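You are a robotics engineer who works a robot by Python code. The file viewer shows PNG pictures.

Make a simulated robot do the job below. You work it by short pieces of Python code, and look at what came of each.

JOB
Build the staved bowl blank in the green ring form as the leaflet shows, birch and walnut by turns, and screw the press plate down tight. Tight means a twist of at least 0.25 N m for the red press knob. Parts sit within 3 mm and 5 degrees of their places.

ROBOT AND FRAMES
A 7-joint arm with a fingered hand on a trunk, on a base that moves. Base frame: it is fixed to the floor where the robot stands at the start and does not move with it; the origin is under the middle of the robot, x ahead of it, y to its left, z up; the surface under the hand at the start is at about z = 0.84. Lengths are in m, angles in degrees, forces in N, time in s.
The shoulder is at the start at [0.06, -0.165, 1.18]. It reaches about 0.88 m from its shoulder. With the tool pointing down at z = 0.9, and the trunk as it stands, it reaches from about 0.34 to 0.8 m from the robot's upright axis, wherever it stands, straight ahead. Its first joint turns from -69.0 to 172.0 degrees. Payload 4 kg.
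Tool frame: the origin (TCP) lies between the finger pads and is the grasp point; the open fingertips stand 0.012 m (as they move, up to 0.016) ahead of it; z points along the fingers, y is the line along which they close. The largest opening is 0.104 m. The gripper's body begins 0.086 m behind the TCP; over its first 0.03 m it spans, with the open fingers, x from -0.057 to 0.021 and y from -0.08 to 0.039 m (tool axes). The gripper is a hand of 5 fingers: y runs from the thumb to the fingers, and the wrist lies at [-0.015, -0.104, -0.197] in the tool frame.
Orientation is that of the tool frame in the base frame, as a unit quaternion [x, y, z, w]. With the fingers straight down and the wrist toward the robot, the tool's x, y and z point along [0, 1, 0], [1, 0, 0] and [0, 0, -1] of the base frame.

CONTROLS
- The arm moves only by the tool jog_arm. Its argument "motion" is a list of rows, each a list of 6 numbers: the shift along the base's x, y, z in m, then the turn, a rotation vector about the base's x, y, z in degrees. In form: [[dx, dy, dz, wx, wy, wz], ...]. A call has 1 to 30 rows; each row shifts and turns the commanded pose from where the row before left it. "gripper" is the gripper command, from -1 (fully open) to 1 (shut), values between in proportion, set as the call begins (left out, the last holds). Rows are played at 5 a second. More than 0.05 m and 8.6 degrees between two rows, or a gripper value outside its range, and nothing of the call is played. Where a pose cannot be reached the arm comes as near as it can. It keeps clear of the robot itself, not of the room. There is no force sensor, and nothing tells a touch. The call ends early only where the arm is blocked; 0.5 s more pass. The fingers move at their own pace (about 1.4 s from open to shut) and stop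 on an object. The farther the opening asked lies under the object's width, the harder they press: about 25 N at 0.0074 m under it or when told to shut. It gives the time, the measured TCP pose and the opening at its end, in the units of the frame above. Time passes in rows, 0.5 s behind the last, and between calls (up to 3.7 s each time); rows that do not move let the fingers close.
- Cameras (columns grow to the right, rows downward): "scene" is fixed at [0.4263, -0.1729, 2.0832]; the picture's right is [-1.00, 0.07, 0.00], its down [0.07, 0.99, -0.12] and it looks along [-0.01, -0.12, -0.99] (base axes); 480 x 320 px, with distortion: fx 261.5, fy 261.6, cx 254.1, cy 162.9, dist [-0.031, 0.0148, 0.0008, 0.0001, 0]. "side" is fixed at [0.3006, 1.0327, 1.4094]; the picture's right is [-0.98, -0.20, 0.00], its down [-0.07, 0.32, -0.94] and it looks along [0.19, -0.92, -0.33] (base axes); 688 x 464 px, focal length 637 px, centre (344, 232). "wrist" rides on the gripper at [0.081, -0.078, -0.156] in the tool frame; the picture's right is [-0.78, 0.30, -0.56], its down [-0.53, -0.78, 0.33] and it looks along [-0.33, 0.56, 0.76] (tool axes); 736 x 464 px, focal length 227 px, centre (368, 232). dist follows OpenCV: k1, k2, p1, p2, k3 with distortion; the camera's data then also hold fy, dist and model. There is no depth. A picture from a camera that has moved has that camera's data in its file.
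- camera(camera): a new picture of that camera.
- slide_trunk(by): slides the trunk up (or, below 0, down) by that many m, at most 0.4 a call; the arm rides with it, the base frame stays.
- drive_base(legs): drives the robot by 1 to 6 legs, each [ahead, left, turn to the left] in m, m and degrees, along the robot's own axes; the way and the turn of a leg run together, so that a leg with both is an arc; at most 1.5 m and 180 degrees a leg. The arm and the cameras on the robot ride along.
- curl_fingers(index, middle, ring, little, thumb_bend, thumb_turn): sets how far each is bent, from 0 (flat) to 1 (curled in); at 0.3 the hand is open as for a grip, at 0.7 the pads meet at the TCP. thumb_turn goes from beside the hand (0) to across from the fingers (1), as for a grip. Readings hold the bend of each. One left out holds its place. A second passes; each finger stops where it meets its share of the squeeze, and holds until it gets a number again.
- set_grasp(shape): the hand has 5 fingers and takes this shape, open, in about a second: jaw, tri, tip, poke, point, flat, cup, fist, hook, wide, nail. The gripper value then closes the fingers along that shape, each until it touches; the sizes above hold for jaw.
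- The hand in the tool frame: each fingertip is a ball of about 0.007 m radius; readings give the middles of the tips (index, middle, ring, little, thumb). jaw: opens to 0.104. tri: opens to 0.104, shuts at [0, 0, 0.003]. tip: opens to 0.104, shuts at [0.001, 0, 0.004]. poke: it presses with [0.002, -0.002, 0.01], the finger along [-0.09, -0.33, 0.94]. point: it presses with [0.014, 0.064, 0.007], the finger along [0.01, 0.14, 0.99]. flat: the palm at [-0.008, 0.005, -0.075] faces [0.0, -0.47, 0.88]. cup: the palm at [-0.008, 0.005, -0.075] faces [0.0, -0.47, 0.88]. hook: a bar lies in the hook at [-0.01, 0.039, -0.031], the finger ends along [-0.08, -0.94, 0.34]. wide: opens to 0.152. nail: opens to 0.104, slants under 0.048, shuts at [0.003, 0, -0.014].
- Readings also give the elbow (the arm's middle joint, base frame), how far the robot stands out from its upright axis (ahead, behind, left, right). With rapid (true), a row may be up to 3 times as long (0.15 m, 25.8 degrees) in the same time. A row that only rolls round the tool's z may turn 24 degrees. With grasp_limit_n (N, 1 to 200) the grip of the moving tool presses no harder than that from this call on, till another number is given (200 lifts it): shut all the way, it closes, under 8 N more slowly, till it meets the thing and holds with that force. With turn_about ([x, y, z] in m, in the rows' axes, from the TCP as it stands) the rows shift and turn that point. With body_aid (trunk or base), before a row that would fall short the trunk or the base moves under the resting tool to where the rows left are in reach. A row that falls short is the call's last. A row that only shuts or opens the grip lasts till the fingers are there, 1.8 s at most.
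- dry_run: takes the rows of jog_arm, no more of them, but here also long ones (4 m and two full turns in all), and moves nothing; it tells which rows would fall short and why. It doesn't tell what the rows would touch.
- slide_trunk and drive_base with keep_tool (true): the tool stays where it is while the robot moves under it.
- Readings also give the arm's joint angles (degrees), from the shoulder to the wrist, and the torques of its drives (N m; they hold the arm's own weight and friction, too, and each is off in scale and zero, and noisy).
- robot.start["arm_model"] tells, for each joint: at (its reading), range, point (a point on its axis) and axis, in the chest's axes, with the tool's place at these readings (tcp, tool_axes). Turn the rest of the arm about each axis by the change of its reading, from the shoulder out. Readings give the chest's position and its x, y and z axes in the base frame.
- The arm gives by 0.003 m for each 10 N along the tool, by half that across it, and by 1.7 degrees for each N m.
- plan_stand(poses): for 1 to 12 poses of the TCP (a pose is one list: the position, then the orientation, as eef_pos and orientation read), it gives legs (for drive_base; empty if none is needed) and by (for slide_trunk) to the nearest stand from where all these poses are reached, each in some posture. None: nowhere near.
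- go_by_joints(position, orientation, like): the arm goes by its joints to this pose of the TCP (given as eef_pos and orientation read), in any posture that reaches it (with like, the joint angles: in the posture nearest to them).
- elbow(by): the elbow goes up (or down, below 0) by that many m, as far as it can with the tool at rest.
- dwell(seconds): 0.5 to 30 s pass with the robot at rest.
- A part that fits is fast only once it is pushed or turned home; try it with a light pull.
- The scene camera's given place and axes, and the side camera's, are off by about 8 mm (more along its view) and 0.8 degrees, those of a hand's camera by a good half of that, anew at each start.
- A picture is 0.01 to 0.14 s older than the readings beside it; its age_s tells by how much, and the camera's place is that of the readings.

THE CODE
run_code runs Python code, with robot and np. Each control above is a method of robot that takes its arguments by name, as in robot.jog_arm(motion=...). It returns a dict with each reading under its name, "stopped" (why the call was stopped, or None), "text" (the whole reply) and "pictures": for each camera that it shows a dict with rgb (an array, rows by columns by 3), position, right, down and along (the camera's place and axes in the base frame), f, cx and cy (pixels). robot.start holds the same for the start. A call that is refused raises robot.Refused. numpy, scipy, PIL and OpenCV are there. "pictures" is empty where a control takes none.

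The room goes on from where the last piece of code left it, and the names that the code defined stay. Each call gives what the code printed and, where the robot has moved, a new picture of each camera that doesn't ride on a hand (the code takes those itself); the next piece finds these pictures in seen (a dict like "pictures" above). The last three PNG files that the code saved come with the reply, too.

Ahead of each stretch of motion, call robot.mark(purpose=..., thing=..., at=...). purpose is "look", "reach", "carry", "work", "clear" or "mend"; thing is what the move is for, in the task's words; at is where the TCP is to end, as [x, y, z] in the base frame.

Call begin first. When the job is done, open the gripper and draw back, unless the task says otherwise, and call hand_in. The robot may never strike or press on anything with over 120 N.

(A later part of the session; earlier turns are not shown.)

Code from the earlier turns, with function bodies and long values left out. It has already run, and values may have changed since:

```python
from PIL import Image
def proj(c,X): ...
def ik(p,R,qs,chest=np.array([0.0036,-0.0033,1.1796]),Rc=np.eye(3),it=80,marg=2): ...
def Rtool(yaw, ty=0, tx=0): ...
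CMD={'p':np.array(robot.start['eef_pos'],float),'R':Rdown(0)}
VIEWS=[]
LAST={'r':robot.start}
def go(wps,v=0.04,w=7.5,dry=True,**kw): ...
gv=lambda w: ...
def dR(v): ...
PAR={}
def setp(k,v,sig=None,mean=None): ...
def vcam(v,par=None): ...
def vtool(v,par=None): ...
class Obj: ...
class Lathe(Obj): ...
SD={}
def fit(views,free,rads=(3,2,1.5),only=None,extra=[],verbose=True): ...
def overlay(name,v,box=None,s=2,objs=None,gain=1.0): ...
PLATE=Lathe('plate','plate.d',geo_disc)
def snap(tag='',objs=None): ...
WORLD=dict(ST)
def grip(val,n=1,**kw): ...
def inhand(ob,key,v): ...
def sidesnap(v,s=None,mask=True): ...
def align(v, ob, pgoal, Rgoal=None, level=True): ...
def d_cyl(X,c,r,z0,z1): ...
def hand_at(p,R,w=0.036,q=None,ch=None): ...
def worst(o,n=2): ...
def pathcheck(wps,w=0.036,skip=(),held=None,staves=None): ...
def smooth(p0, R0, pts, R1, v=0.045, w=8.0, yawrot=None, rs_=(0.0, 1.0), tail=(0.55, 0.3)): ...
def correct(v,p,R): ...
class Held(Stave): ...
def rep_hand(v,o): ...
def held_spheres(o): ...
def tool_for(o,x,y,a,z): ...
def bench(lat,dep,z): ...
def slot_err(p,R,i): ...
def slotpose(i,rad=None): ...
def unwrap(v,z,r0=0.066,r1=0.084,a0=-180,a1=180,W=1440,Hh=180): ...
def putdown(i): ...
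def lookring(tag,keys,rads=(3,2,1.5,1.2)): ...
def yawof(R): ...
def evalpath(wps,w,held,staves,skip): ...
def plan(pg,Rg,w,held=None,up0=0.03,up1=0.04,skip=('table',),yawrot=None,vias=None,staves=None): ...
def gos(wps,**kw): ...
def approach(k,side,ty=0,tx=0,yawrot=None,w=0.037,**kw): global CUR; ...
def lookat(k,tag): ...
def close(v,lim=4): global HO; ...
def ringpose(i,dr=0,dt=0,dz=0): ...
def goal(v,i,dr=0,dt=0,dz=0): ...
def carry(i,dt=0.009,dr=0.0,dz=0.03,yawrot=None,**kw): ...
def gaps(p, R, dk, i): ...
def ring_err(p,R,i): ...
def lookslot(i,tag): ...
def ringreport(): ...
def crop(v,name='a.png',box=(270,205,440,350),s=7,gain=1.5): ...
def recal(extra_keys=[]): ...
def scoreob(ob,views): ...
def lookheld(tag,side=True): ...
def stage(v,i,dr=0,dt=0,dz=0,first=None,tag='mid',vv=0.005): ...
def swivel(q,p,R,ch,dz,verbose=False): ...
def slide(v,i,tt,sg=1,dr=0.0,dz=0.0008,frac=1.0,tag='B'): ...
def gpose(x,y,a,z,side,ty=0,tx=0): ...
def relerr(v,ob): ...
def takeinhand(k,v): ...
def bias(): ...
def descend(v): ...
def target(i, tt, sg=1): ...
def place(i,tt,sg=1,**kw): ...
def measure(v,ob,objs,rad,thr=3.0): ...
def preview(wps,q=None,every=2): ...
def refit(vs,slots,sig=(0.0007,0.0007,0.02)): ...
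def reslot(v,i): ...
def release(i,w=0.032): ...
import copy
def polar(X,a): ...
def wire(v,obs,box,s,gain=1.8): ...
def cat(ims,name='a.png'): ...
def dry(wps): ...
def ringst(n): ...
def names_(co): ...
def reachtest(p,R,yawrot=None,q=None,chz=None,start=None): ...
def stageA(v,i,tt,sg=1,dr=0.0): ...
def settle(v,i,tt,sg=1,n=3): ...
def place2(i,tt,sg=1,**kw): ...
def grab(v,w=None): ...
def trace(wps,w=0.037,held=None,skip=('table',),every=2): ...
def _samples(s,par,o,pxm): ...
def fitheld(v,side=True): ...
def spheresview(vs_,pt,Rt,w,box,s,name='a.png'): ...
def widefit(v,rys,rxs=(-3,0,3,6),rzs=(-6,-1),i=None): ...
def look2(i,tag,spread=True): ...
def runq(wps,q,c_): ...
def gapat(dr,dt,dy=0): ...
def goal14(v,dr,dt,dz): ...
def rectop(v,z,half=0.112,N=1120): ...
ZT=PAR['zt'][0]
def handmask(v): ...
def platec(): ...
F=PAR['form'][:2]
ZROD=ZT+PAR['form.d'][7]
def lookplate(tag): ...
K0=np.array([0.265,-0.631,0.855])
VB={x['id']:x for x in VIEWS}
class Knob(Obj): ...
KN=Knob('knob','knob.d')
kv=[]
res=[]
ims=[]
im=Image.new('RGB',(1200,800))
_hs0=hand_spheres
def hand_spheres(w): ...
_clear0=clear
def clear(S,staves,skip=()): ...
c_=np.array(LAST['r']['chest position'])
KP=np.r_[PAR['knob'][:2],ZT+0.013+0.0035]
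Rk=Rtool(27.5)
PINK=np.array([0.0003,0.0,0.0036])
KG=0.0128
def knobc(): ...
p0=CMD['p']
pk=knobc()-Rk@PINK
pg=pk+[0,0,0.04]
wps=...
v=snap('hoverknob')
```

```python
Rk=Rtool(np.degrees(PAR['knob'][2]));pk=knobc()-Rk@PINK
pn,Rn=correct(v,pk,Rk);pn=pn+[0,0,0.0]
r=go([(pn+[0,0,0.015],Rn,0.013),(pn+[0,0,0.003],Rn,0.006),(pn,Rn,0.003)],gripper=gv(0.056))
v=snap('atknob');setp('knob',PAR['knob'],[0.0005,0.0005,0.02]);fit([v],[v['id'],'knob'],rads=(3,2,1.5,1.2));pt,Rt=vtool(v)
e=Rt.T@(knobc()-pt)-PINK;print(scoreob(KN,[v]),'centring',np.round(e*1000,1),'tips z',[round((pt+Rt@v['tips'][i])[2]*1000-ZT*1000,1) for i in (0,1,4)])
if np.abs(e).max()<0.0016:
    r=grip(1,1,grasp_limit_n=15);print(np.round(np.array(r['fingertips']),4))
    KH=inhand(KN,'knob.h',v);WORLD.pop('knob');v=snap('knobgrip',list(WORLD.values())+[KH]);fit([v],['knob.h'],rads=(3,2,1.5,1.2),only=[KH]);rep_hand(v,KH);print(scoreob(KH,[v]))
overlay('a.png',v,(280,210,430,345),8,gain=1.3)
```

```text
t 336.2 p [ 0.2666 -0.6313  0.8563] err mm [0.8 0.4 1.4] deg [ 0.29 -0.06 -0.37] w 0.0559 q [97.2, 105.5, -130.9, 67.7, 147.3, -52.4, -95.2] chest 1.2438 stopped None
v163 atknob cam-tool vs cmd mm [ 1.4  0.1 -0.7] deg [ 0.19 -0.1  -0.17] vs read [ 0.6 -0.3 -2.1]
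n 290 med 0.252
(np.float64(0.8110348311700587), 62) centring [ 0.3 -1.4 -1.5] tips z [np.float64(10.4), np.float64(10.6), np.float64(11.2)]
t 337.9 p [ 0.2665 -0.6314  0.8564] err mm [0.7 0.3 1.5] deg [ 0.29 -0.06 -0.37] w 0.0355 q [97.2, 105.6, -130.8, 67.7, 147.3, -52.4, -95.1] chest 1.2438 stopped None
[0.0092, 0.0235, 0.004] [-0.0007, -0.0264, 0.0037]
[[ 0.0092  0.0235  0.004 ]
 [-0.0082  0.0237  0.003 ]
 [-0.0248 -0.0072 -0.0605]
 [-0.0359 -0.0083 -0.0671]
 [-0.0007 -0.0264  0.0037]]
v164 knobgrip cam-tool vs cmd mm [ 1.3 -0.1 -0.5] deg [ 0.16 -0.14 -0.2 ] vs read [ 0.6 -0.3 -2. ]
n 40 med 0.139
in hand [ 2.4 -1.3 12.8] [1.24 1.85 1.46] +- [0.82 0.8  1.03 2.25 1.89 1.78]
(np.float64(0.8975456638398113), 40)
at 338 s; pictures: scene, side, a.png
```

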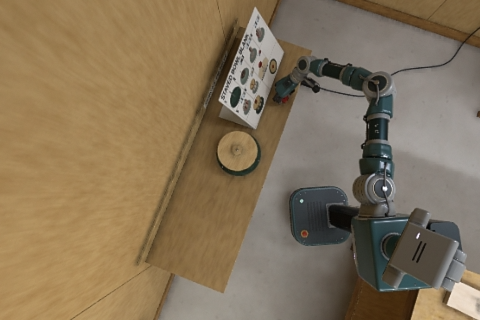

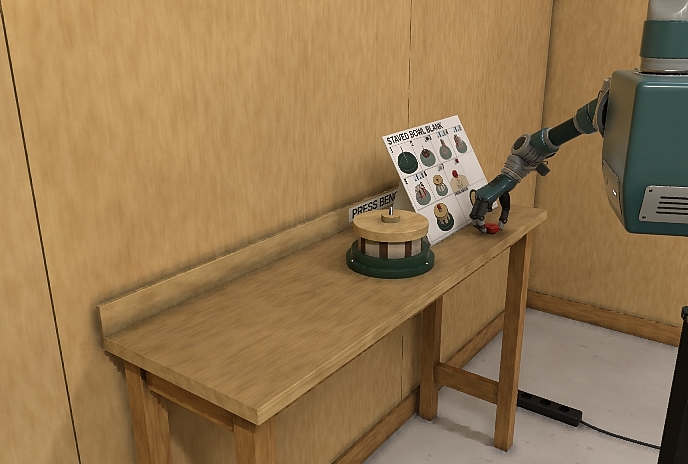

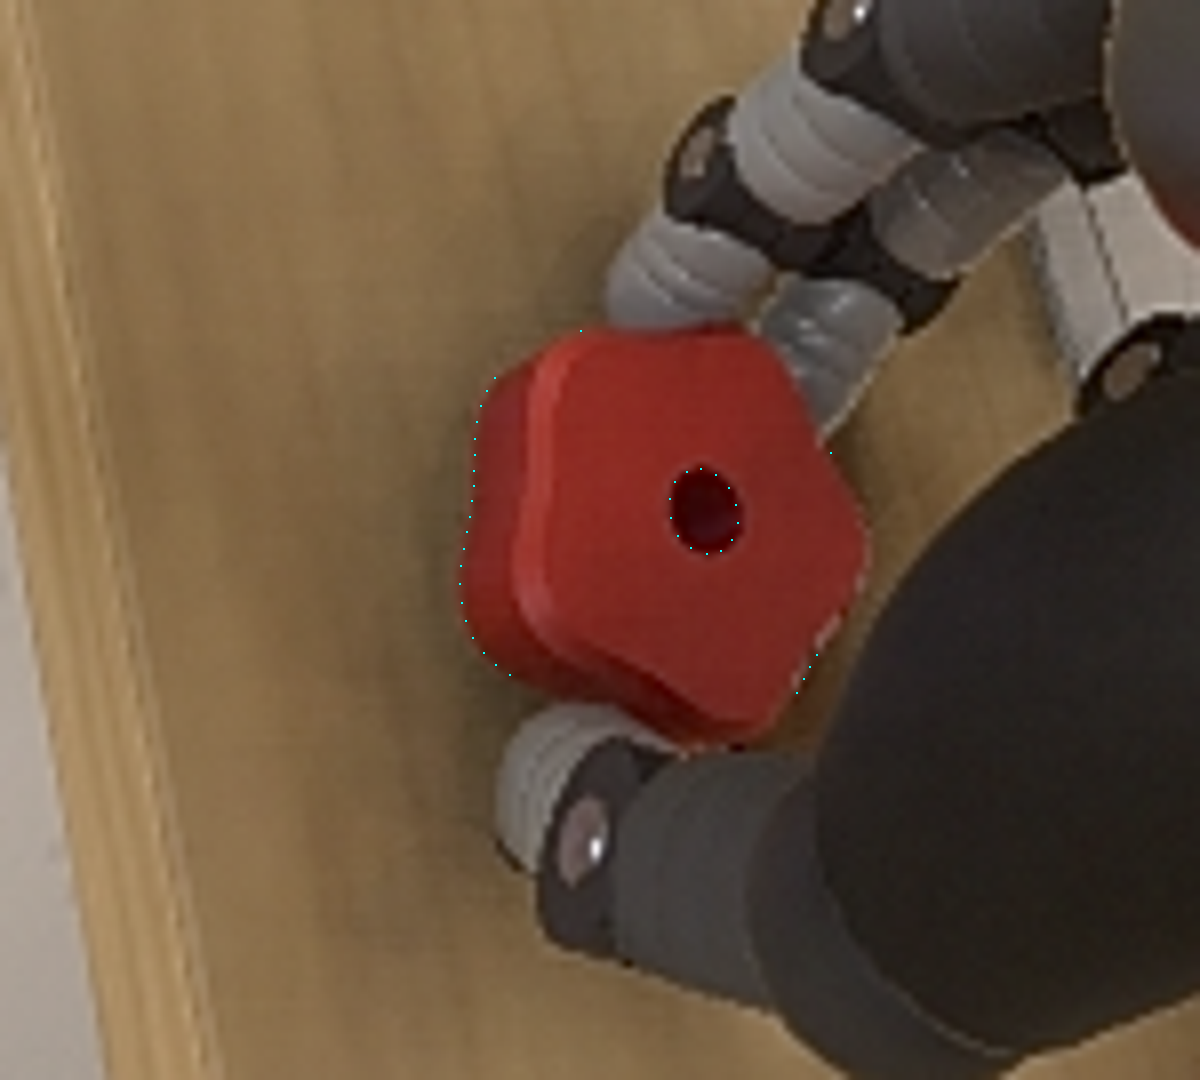

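```python
vat=VIEWS[-2];pk_,Rk_=KN.frame(PAR,vat);pt,Rt=vtool(vat);x0=np.r_[Rt.T@(pk_-pt),0,0,0]
setp('knob.h',x0.copy(),[0.0008,0.0008,0.0005]+[np.radians(1.5)]*2+[np.radians(4)]);fit([v],['knob.h'],rads=(2,1.5,1.2),only=[KH]);rep_hand(v,KH);print(np.round(x0*1000,1),scoreob(KH,[v]))
PLT=copy.copy(PLATE)
Y0=122.0
def knobtool(yaw,zb):
    # tool pose that holds the knob upright with its underside centre at the rod's axis, height zb
    q=PAR['knob.h'];Rk=dR(q[3:])@KH.Rref;R=Rtool(yaw);a=np.cross((R@Rk)[:,2],[0,0,1]);R=dR(a)@R;return np.r_[F,zb]-R@q[:3],R
ph,Rh=knobtool(Y0,ZROD+0.010);p0=CMD['p'];print(ph)
KS=np.array([[0,0,0.008,0.022]])
for rs_ in ((0.35,0.97),):
    wps=smooth(p0,CMD['R'],[p0+[0,0,0.05],p0+[0.01,0.03,0.12],[0.36,-0.45,1.03],np.r_[ph[:2]+[-0.012,-0.006],1.025],ph],Rh,rs_=rs_)
    q=trace(wps,0.04,KS,every=1,skip=('table','form'))
```

```text
n 41 med 0.138
in hand [ 1.1 -0.6 14.6] [ 1.14 -0.12  1.29] +- [0.37 0.39 0.43 1.16 1.11 1.43]
[ 0.6 -1.4 14.9  0.   0.   0. ] (np.float64(0.8164116963752625), 41)
[ 0.5015 -0.3753  1.0002]
   [ 0.266 -0.632  0.876] 28 [  95.  107. -126.   69.  144.  -54.  -92.] True [('leaflet', 47), ('rib', 81), ('plate', 207)]
   [ 0.268 -0.625  0.919] 28 [  90.  110. -114.   75.  137.  -57.  -84.] True [('leaflet', 68), ('rib', 81), ('plate', 201)]
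   [ 0.275 -0.606  0.956] 28 [  87.  113. -105.   82.  132.  -59.  -76.] True [('leaflet', 88), ('rib', 90), ('plate', 188)]
   [ 0.291 -0.574  0.981] 28 [ 84. 115. -99.  90. 128. -57. -68.] True [('leaflet', 98), ('rib', 100), ('plate', 164)]
   [ 0.304 -0.551  0.992] 34 [ 84. 113. -97.  92. 127. -60. -68.] True [('leaflet', 103), ('rib', 106), ('plate', 146)]
   [ 0.315 -0.532  1.   ] 41 [ 85. 111. -95.  93. 127. -64. -71.] True [('leaflet', 106), ('rib', 112), ('plate', 131)]
   [ 0.326 -0.512  1.007] 49 [ 85. 109. -94.  93. 127. -68. -75.] True [('leaflet', 109), ('plate', 115), ('rib', 123)]
   [ 0.338 -0.493  1.014] 57 [ 85. 105. -93.  93. 128. -72. -78.] True [('plate', 100), ('leaflet', 111), ('W1', 119)]
   [ 0.353 -0.475  1.019] 64 [ 86. 101. -92.  92. 128. -76. -81.] True [('plate', 89), ('W1', 108), ('B4', 108)]
   [ 0.368 -0.458  1.023] 72 [ 86.  97. -91.  91. 128. -79. -84.] True [('plate', 78), ('W1', 98), ('B4', 98)]
   [ 0.385 -0.442  1.026] 80 [ 87.  92. -91.  88. 128. -83. -87.] True [('plate', 67), ('B4', 87), ('W1', 87)]
   [ 0.404 -0.428  1.028] 87 [ 87.  87. -91.  85. 128. -87. -91.] True [('plate', 60), ('B4', 78), ('W1', 78)]
   [ 0.424 -0.416  1.028] 95 [ 87.  81. -91.  81. 128. -91. -96.] True [('plate', 57), ('rod', 71), ('B4', 72)]
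   [ 0.445 -0.405  1.026] 103 [  87.   75.  -91.   76.  127.  -95. -101.] True [('rod', 50), ('plate', 53), ('leaflet', 70)]
   [ 0.466 -0.394  1.024] 110 [  87.   69.  -91.   70.  127.  -99. -107.] True [('rod', 32), ('plate', 41), ('leaflet', 63)]
   [ 0.486 -0.383  1.019] 118 [  87.   63.  -91.   64.  125. -103. -114.] True [('rod', 16), ('plate', 34), ('leaflet', 65)]
   [ 0.496 -0.378  1.011] 122 [  86.   59.  -92.   61.  124. -104. -118.] True [('rod', 6), ('plate', 26), ('leaflet', 66)]
   [ 0.501 -0.375  1.   ] 122 [  85.   58.  -92.   59.  124. -104. -119.] True [('rod', -5), ('plate', 15), ('leaflet', 61)]
at 338 s; pictures: none, as the robot has not moved
```

```python
robot.mark(purpose='carry',thing='red press knob',at=knobtool(Y0,ZROD-0.003)[0].tolist())
r=gos(wps)
def lookknob(tag,free=True):
    v=snap(tag,list(WORLD.values())+[KH]);vs_=sidesnap(v);v['side']=vs_
    fit([v],[v['id']],rads=(3,2,1.5),only=list(WORLD.values()),verbose=False)
    fit([v],['knob.h'],rads=(3,2,1.5),only=[KH],verbose=False)
    fit([v,vs_],[v['id'],'knob.h'],rads=(2,1.5,1.2),verbose=False);rep_hand(v,KH);v['inhand']=PAR['knob.h'].copy()
    p,R=KH.frame(PAR,v);print('score',np.round(scoreob(KH,[v]),2),np.round(scoreob(KH,[vs_]),2),'underside - rod top',np.round((p-[*F,ZROD])*1000,1),'tilt',np.round(np.degrees(R[:2,2]),2),'lobe az %.1f'%np.degrees(np.arctan2(R[1,0],R[0,0])),'view sd',np.round(SD[v['id']][:3]*1000,2));return v
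def showknob(v,pts=True):
    o=None if pts else []
    a=overlay(None,v,(290,215,420,345),5.5,gain=1.3,objs=o);b=overlay(None,v['side'],(368,180,418,230),14.3,gain=1.3,objs=o);cat([a,b])
v=lookknob('knobhover');showknob(v);overlay('b.png',v,None,1.6,gain=1.3)
```

```text
t 342.6 p [ 0.5023 -0.3765  1.003 ] err mm [ 0.8 -1.2  2.8] deg [-0.09  0.22 -0.42] w 0.0345 q [84.3, 59.1, -88.6, 60.9, 122.4, -104.3, -116.6] chest 1.245 stopped None
v165 knobhover cam-tool vs cmd mm [ 2.2 -1.4  2.3] deg [-0.22  0.02 -0.43] vs read [ 1.4 -0.2 -0.5]
in hand [ 0.9 -0.6 14.5] [0.41 0.49 1.77] +- [0.36 0.4  0.38 1.16 1.11 1.48]
score [ 0.84 38.  ] [0.51 7.  ] underside - rod top [ 1.5 -0.6 12.3] tilt [ 0.89 -0.12] lobe az 119.8 view sd [0.16 0.14 0.32]
at 343 s; pictures: scene, side, a.png, b.png
```

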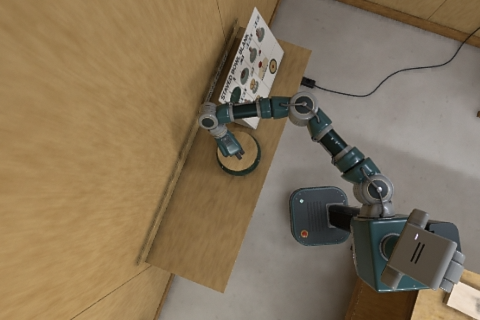

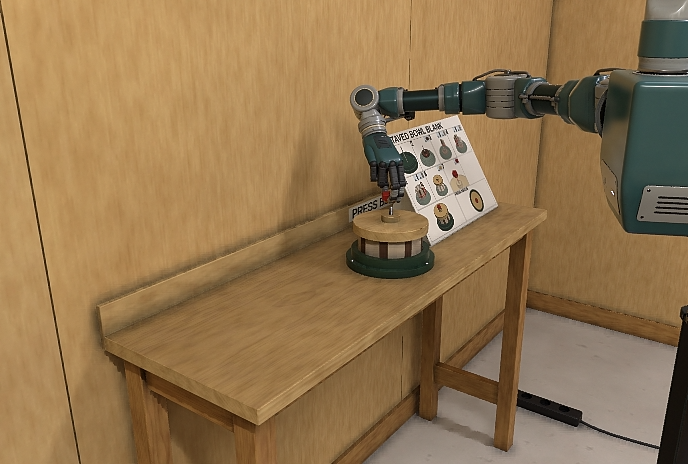

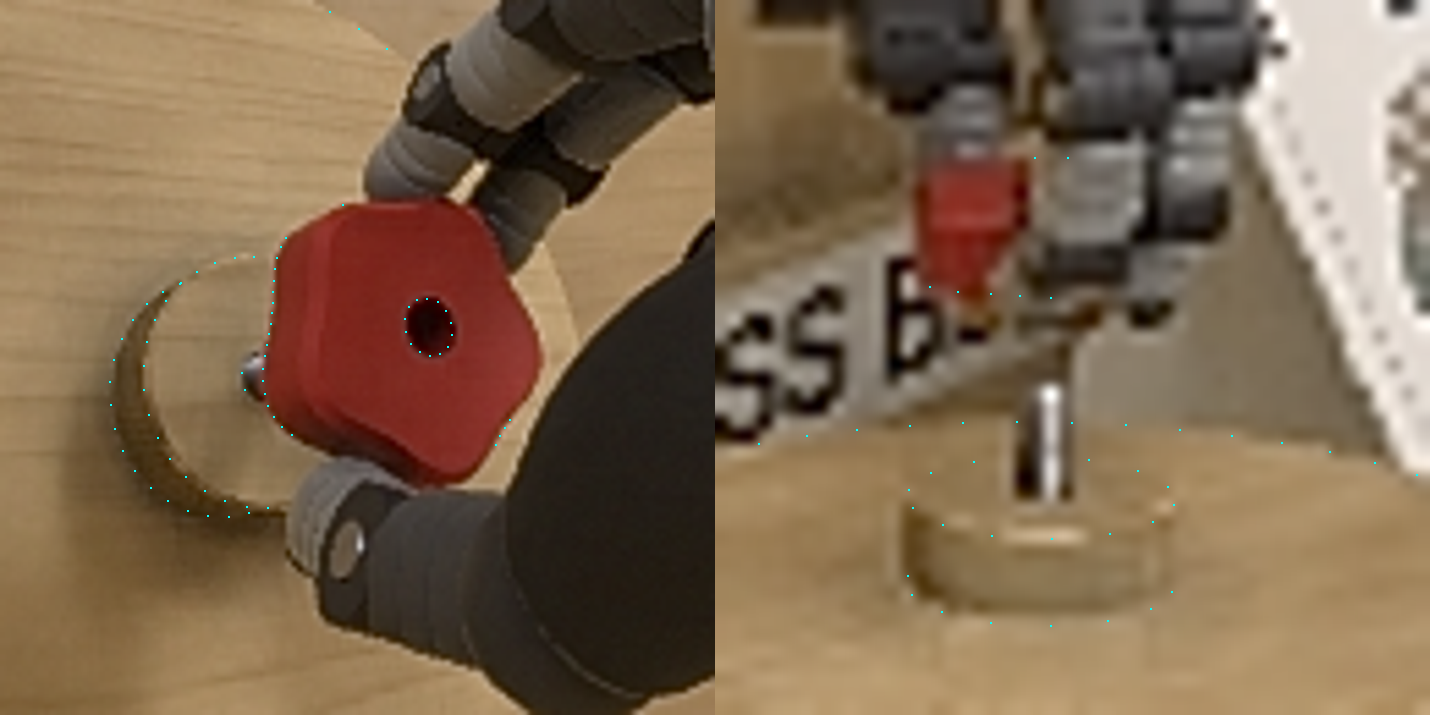

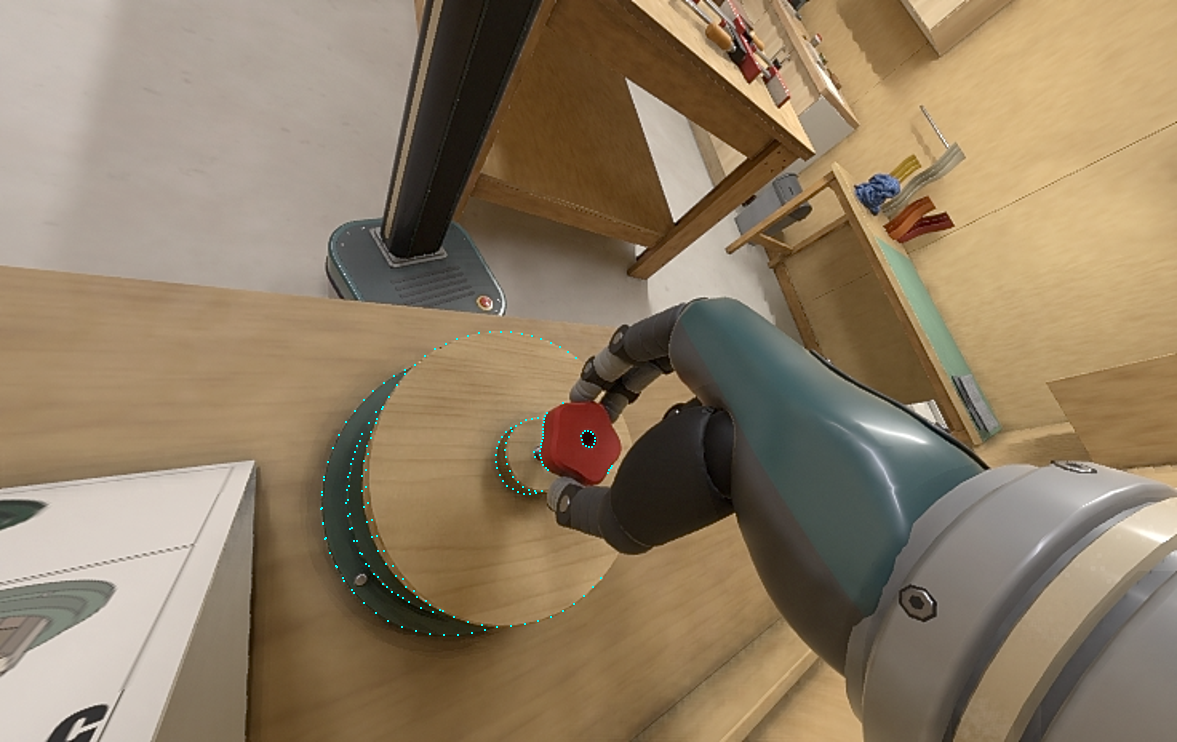

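```python
p,R=KH.frame(PAR,v);D_=dR(0.6*np.cross(R[:,2],[0,0,1]))
pn,Rn=align(v,KH,[*F,ZROD+0.0025],Rgoal=D_@R)
r=go([(pn+[0,0,0.003],Rn,0.004),(pn,Rn,0.003)],dry=False)
v=lookknob('knobhover2');showknob(v);print('torques',LAST['r']['joint torques'])
```

```text
t 343.6 p [ 0.5018 -0.3764  0.9936] err mm [ 2.  -1.7  3.2] deg [-0.01  0.29 -0.43] w 0.0345 q [83.1, 59.5, -88.4, 61.7, 122.2, -102.9, -117.1] chest 1.245 stopped None
v166 knobhover2 cam-tool vs cmd mm [ 2.1 -0.7  1.7] deg [-0.07  0.18 -0.39] vs read [ 0.1  1.  -1.5]
in hand [ 0.9 -0.7 14.6] [0.62 0.73 1.94] +- [0.36 0.4  0.37 1.14 1.09 1.45]
score [ 0.85 38.  ] [0.8 7. ] underside - rod top [-0.   0.1  2.4] tilt [0.59 0.15] lobe az 119.6 view sd [0.15 0.13 0.28]
torques [14.74, 1.71, 5.48, -0.84, 0.57, -0.33, -0.06]
at 344 s; pictures: scene, side, a.png
```

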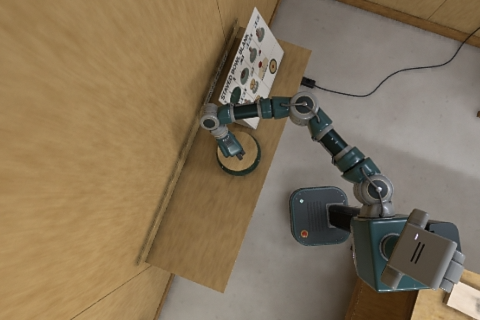

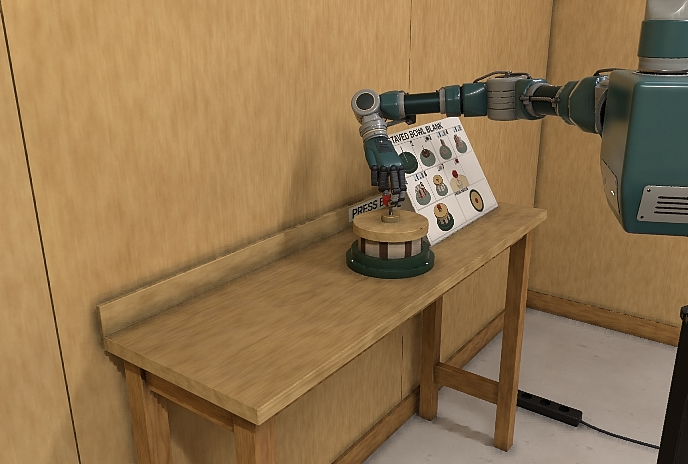

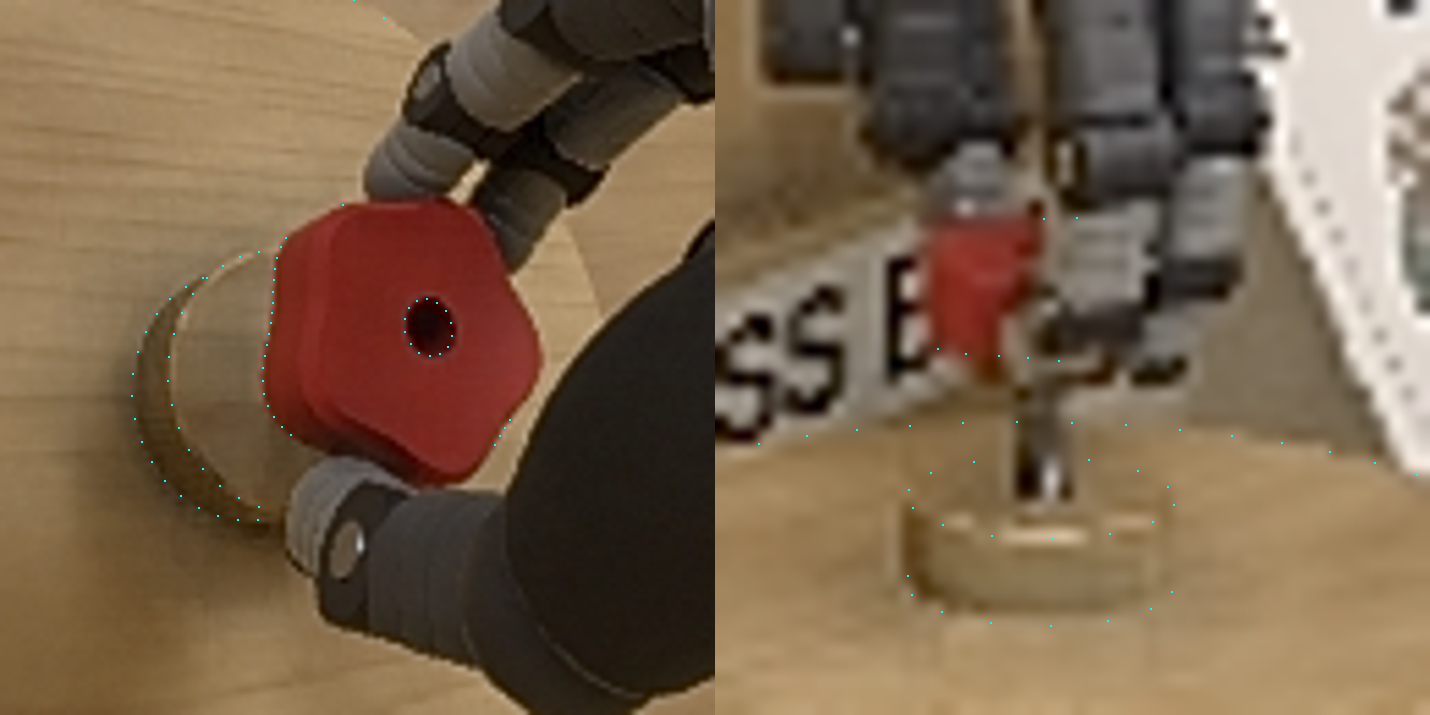

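```python
import inspect
v=lookknob('knob pre');showknob(v,pts=False)
```

```text
v167 knob pre cam-tool vs cmd mm [ 2.1 -0.7  1.7] deg [-0.07  0.18 -0.39] vs read [ 0.1  1.  -1.5]
in hand [ 0.9 -0.7 14.6] [0.64 0.74 1.91] +- [0.36 0.4  0.37 1.14 1.09 1.45]
score [ 0.85 38.  ] [0.8 7. ] underside - rod top [-0.   0.1  2.3] tilt [0.59 0.17] lobe az 119.7 view sd [0.15 0.13 0.28]
at 344 s; pictures: a.png
```

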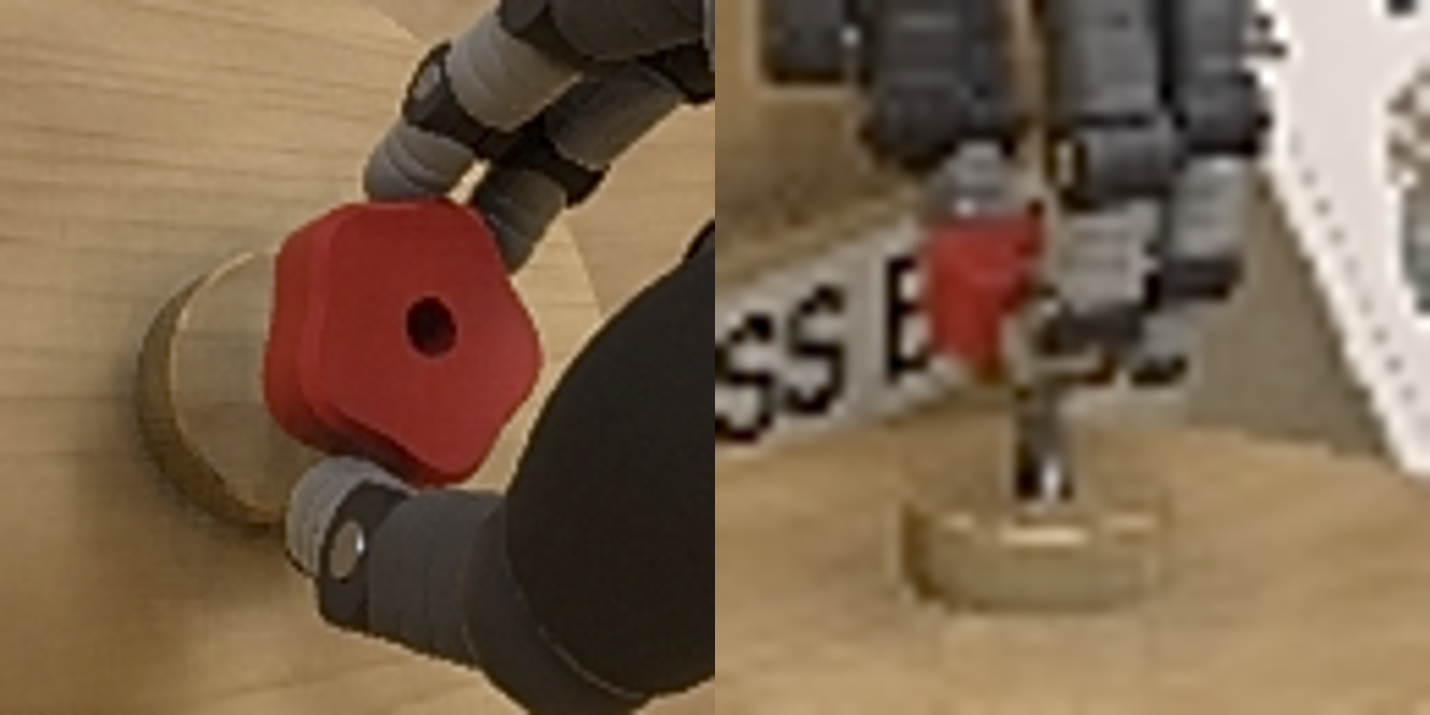

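```python
robot.mark(purpose='carry',thing='red press knob',at=[0.5018,-0.3764,0.987])
r=go([(CMD['p']+[0,0,-0.005],None,0.0017)])
print(r['joint torques'])
v=lookknob('knob on rod');showknob(v,pts=False)
```

```text
t 344.5 p [ 0.5005 -0.3753  0.987 ] err mm [ 0.7 -0.6  1.6] deg [-0.08  0.14 -0.32] w 0.0344 q [82.5, 59.6, -88.4, 62.0, 122.1, -102.3, -117.3] chest 1.245 stopped None
[14.67, 2.15, 5.37, -0.73, 0.63, -0.5, -0.05]
v168 knob on rod cam-tool vs cmd mm [1.  0.1 1.4] deg [ 0.01  0.1  -0.32] vs read [ 0.4  0.7 -0.3]
in hand [ 0.9 -0.7 14.5] [0.38 0.3  1.86] +- [0.36 0.42 0.37 1.17 1.1  1.51]
score [ 0.85 37.  ] [0.78 7.  ] underside - rod top [-0.7  0.7 -2.8] tilt [ 0.31 -0.33] lobe az 119.8 view sd [0.14 0.12 0.28]
at 345 s; pictures: scene, side, a.png
```

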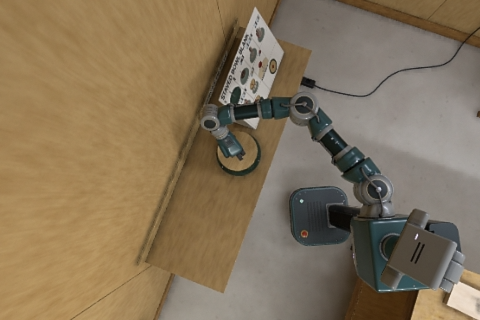

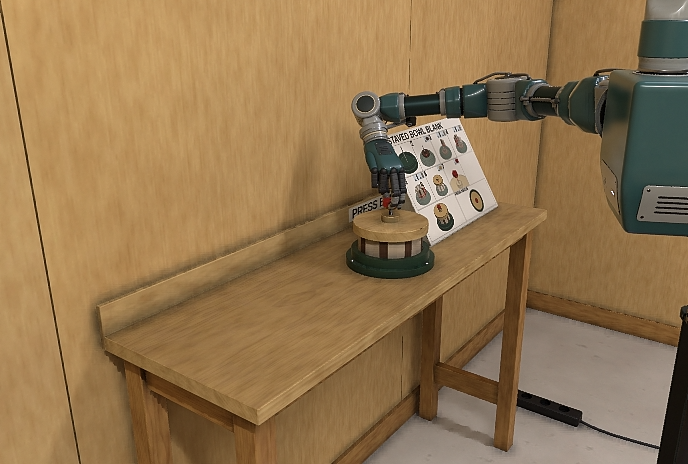

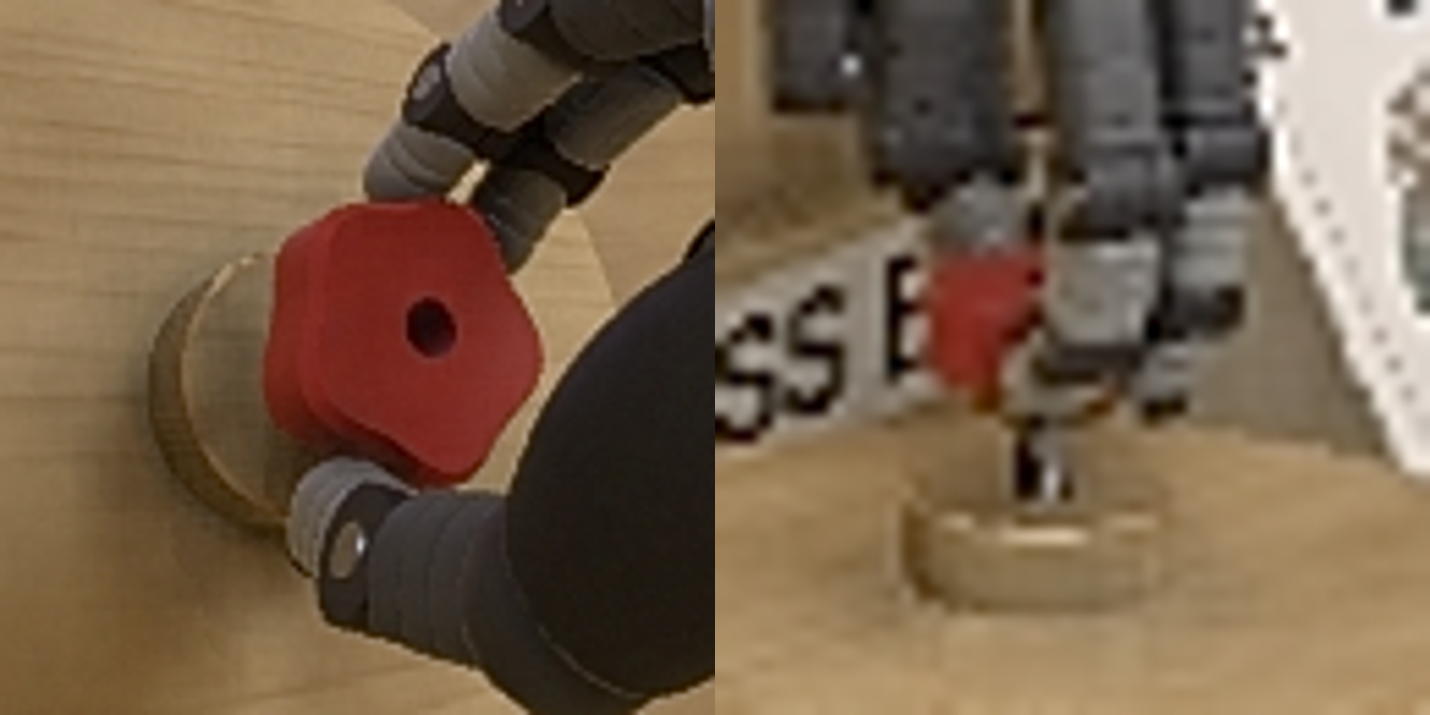

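```python
r=go([(CMD['p']+[0.0005,-0.0005,-0.004],None,0.0014)])
print(r['joint torques'])
v=lookknob('knob on rod 2');showknob(v,pts=False)
```

```text
t 345.6 p [ 0.5016 -0.3748  0.9846] err mm [1.3 0.4 3.2] deg [ 0.03  0.18 -0.43] w 0.0344 q [82.0, 59.3, -88.4, 61.4, 122.0, -102.0, -117.7] chest 1.245 stopped None
[14.95, 1.51, 5.12, -1.11, 0.55, -0.42, -0.09]
v169 knob on rod 2 cam-tool vs cmd mm [0.5 0.3 0.9] deg [ 0.04  0.09 -0.38] vs read [-0.8 -0.1 -2.4]
in hand [ 0.9 -0.7 14.6] [0.41 0.76 1.68] +- [0.36 0.42 0.38 1.18 1.12 1.47]
score [ 0.83 39.  ] [0.62 7.  ] underside - rod top [-0.1  0.8 -7.5] tilt [ 0.68 -0.08] lobe az 119.9 view sd [0.14 0.11 0.28]
at 346 s; pictures: scene, side, a.png
```

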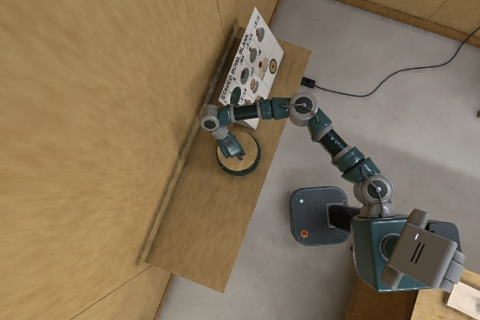

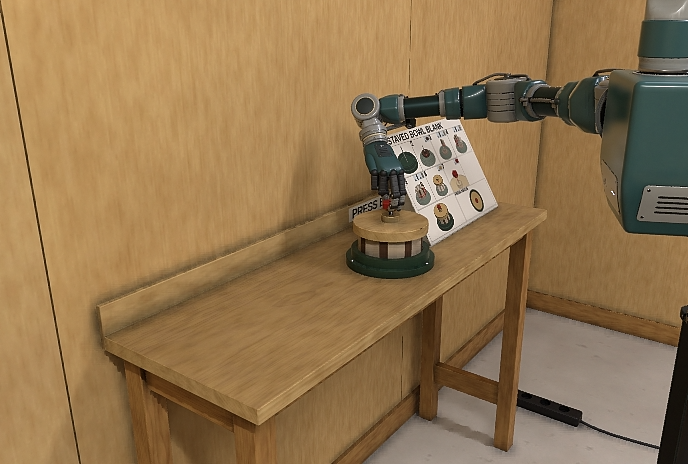

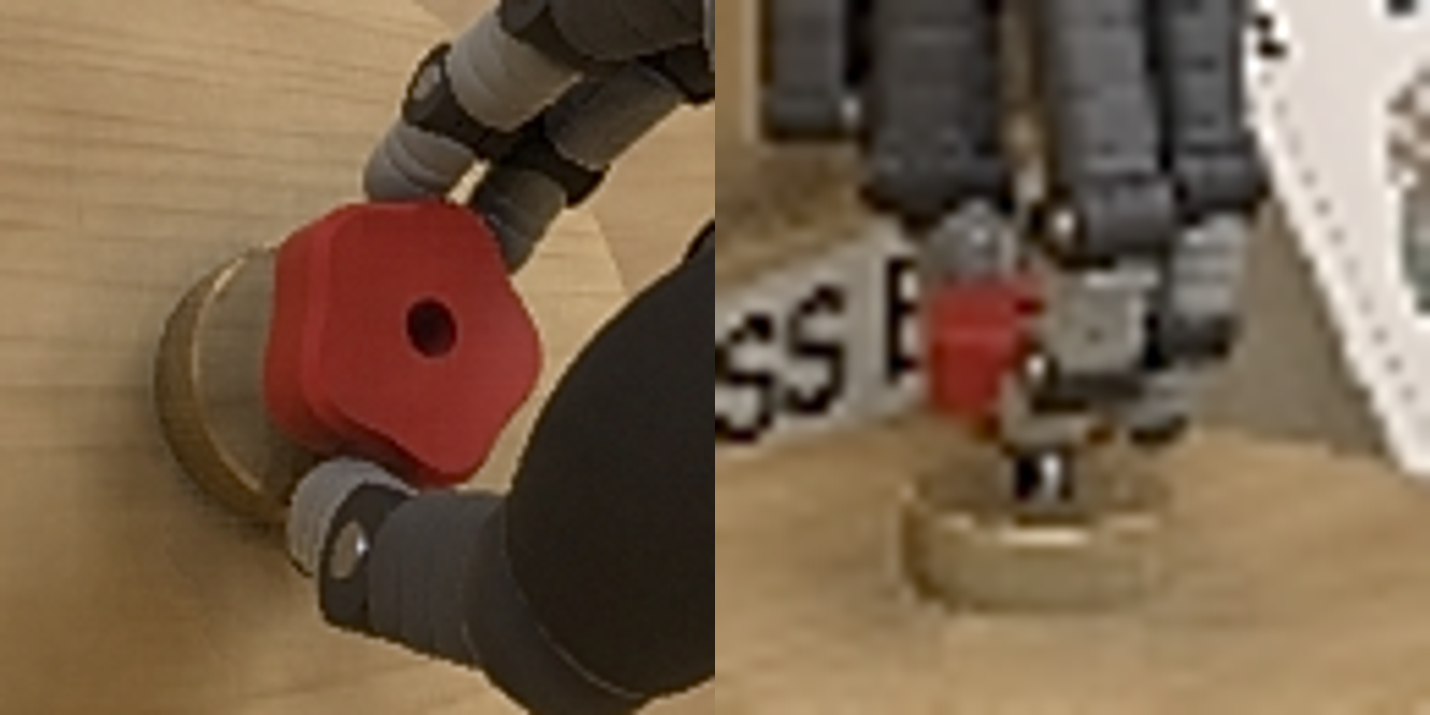

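```python
r=go([(CMD['p']+[0.0,-0.0004,-0.004],None,0.0014)])
print(r['joint torques'])
v=lookknob('knob on rod 3');showknob(v,pts=False)
```

```text
t 346.6 p [ 0.5016 -0.3757  0.9771] err mm [ 1.3 -0.1 -0.3] deg [-0.23  0.22 -0.43] w 0.0344 q [81.5, 59.3, -88.3, 61.5, 121.9, -101.6, -118.0] chest 1.245 stopped None
[15.83, 2.2, 5.52, -0.64, 0.75, -0.52, 0.0]
v170 knob on rod 3 cam-tool vs cmd mm [1.5 0.3 0.6] deg [-0.03  0.21 -0.38] vs read [0.2 0.4 0.9]
in hand [ 0.8 -0.8 14.6] [0.43 0.56 1.59] +- [0.37 0.42 0.38 1.2  1.1  1.51]
score [ 0.8 38. ] [0.61 6.  ] underside - rod top [ -0.1   0.3 -12.4] tilt [ 0.6  -0.11] lobe az 120.0 view sd [0.13 0.11 0.26]
at 347 s; pictures: scene, side, a.png
```

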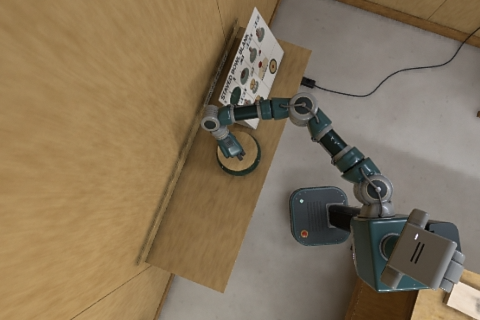

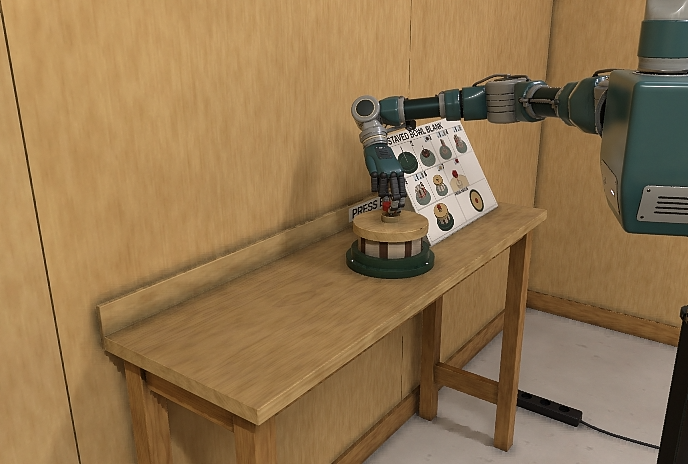

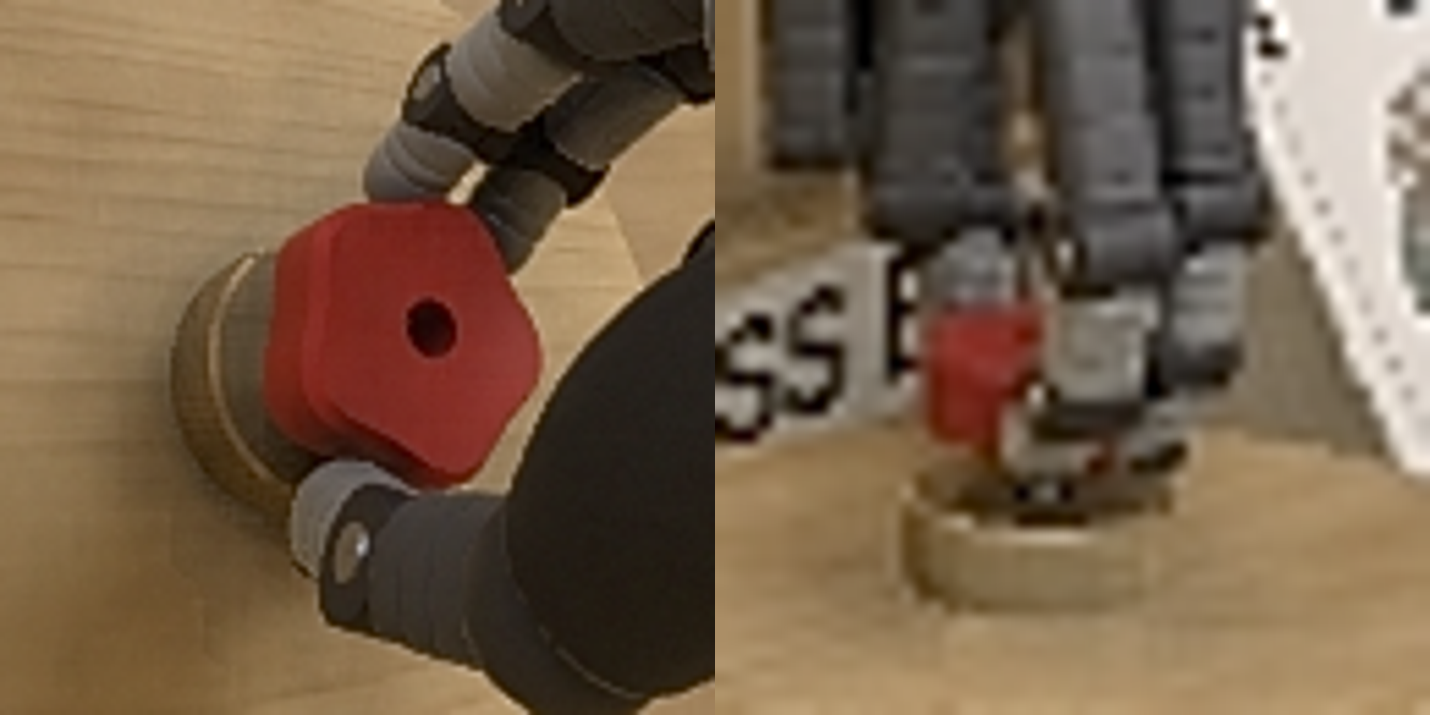

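```python
r=go([(CMD['p']+[0.0,0.0,-0.003],None,0.001)])
print(r['joint torques'])
v=lookknob('knob on rod 4');showknob(v,pts=False)
```

```text
t 347.7 p [ 0.5012 -0.3753  0.9778] err mm [0.9 0.3 3.4] deg [ 0.03  0.18 -0.43] w 0.0343 q [81.3, 59.3, -88.2, 61.4, 121.8, -101.5, -118.2] chest 1.2451 stopped None
[13.13, 1.65, 3.98, -1.15, 0.37, -0.74, -0.03]
v171 knob on rod 4 cam-tool vs cmd mm [1.5 1.6 2.8] deg [-0.07  0.08 -0.38] vs read [ 0.6  1.3 -0.6]
in hand [ 0.7 -0.7 14.4] [0.31 0.2  1.58] +- [0.38 0.43 0.38 1.2  1.13 1.52]
score [ 0.79 36.  ] [0.73 5.  ] underside - rod top [  0.1   0.7 -13. ] tilt [ 0.23 -0.35] lobe az 120.0 view sd [0.13 0.1  0.25]
at 348 s; pictures: scene, side, a.png
```

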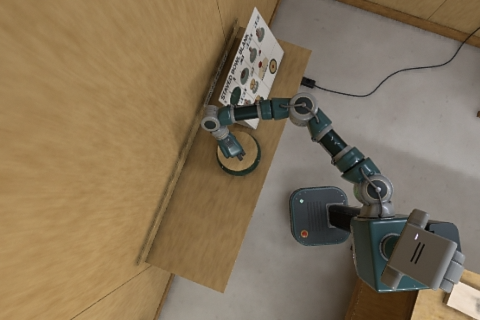

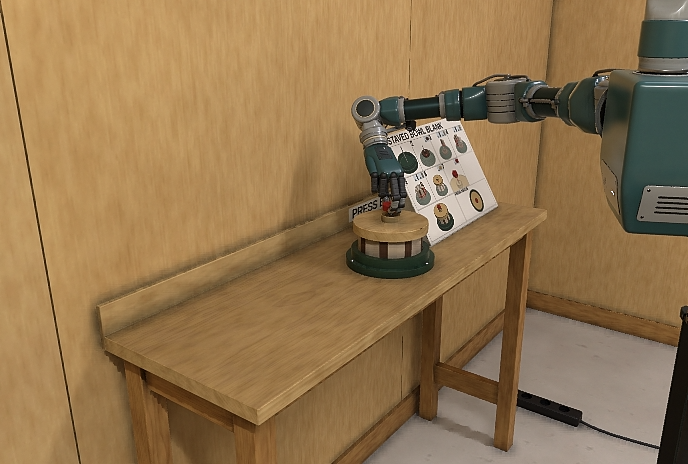

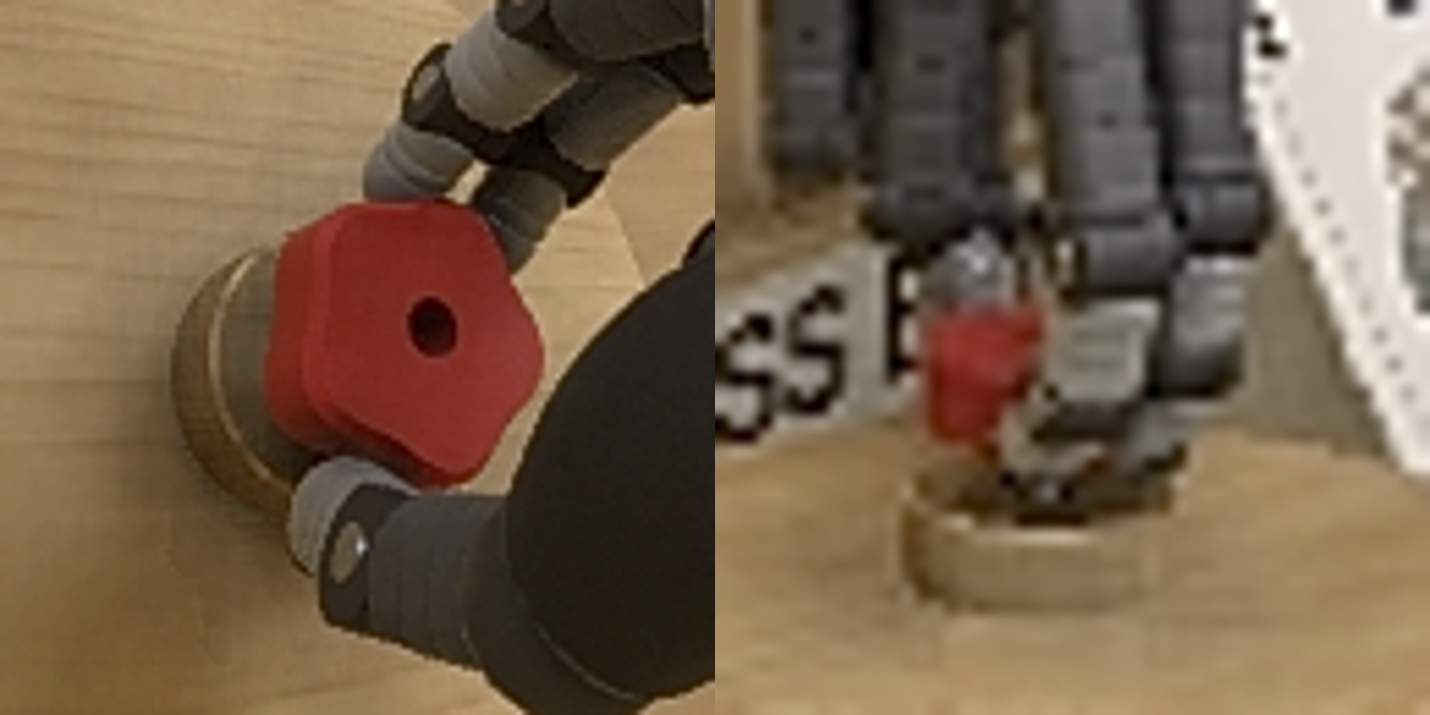

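```python
rows=[]
for v_ in VIEWS:
    try:
        pt,Rt=vtool(v_)
    except Exception as e: continue
    pc,Rc=v_['cmd']
    if np.linalg.norm(pc[:2]-F)<0.11 and pc[2]<1.05:
        rows.append([int(v_['id'][1:]),yawof(Rc),np.degrees(np.arccos(-Rc[2,2])),*((pt-pc)*1000),*((v_['tool'][0]-pc)*1000),v_['q'][0],v_['q'][6]])
rows=np.array(rows);np.set_printoptions(linewidth=200,suppress=True)
print(np.round(rows[np.argsort(rows[:,1])],1))
print(yawof(CMD['R']))
```

```text
[[ 119.  -117.4   14.4 ...    0.2   77.1  158.9]
 [ 123.  -116.3   12.2 ...    0.9   75.9  157.2]
 [ 124.  -116.3   12.2 ...   -0.3   75.8  157.2]
 ...
 [  88.   155.7    1.5 ...   -0.5   76.2 -136.1]
 [  87.   158.1    1.5 ...    0.8   76.4 -138.1]
 [  86.   162.9    2.  ...    1.1   80.3 -140.4]]
122.00560379192798
at 348 s; pictures: none, as the robot has not moved
```

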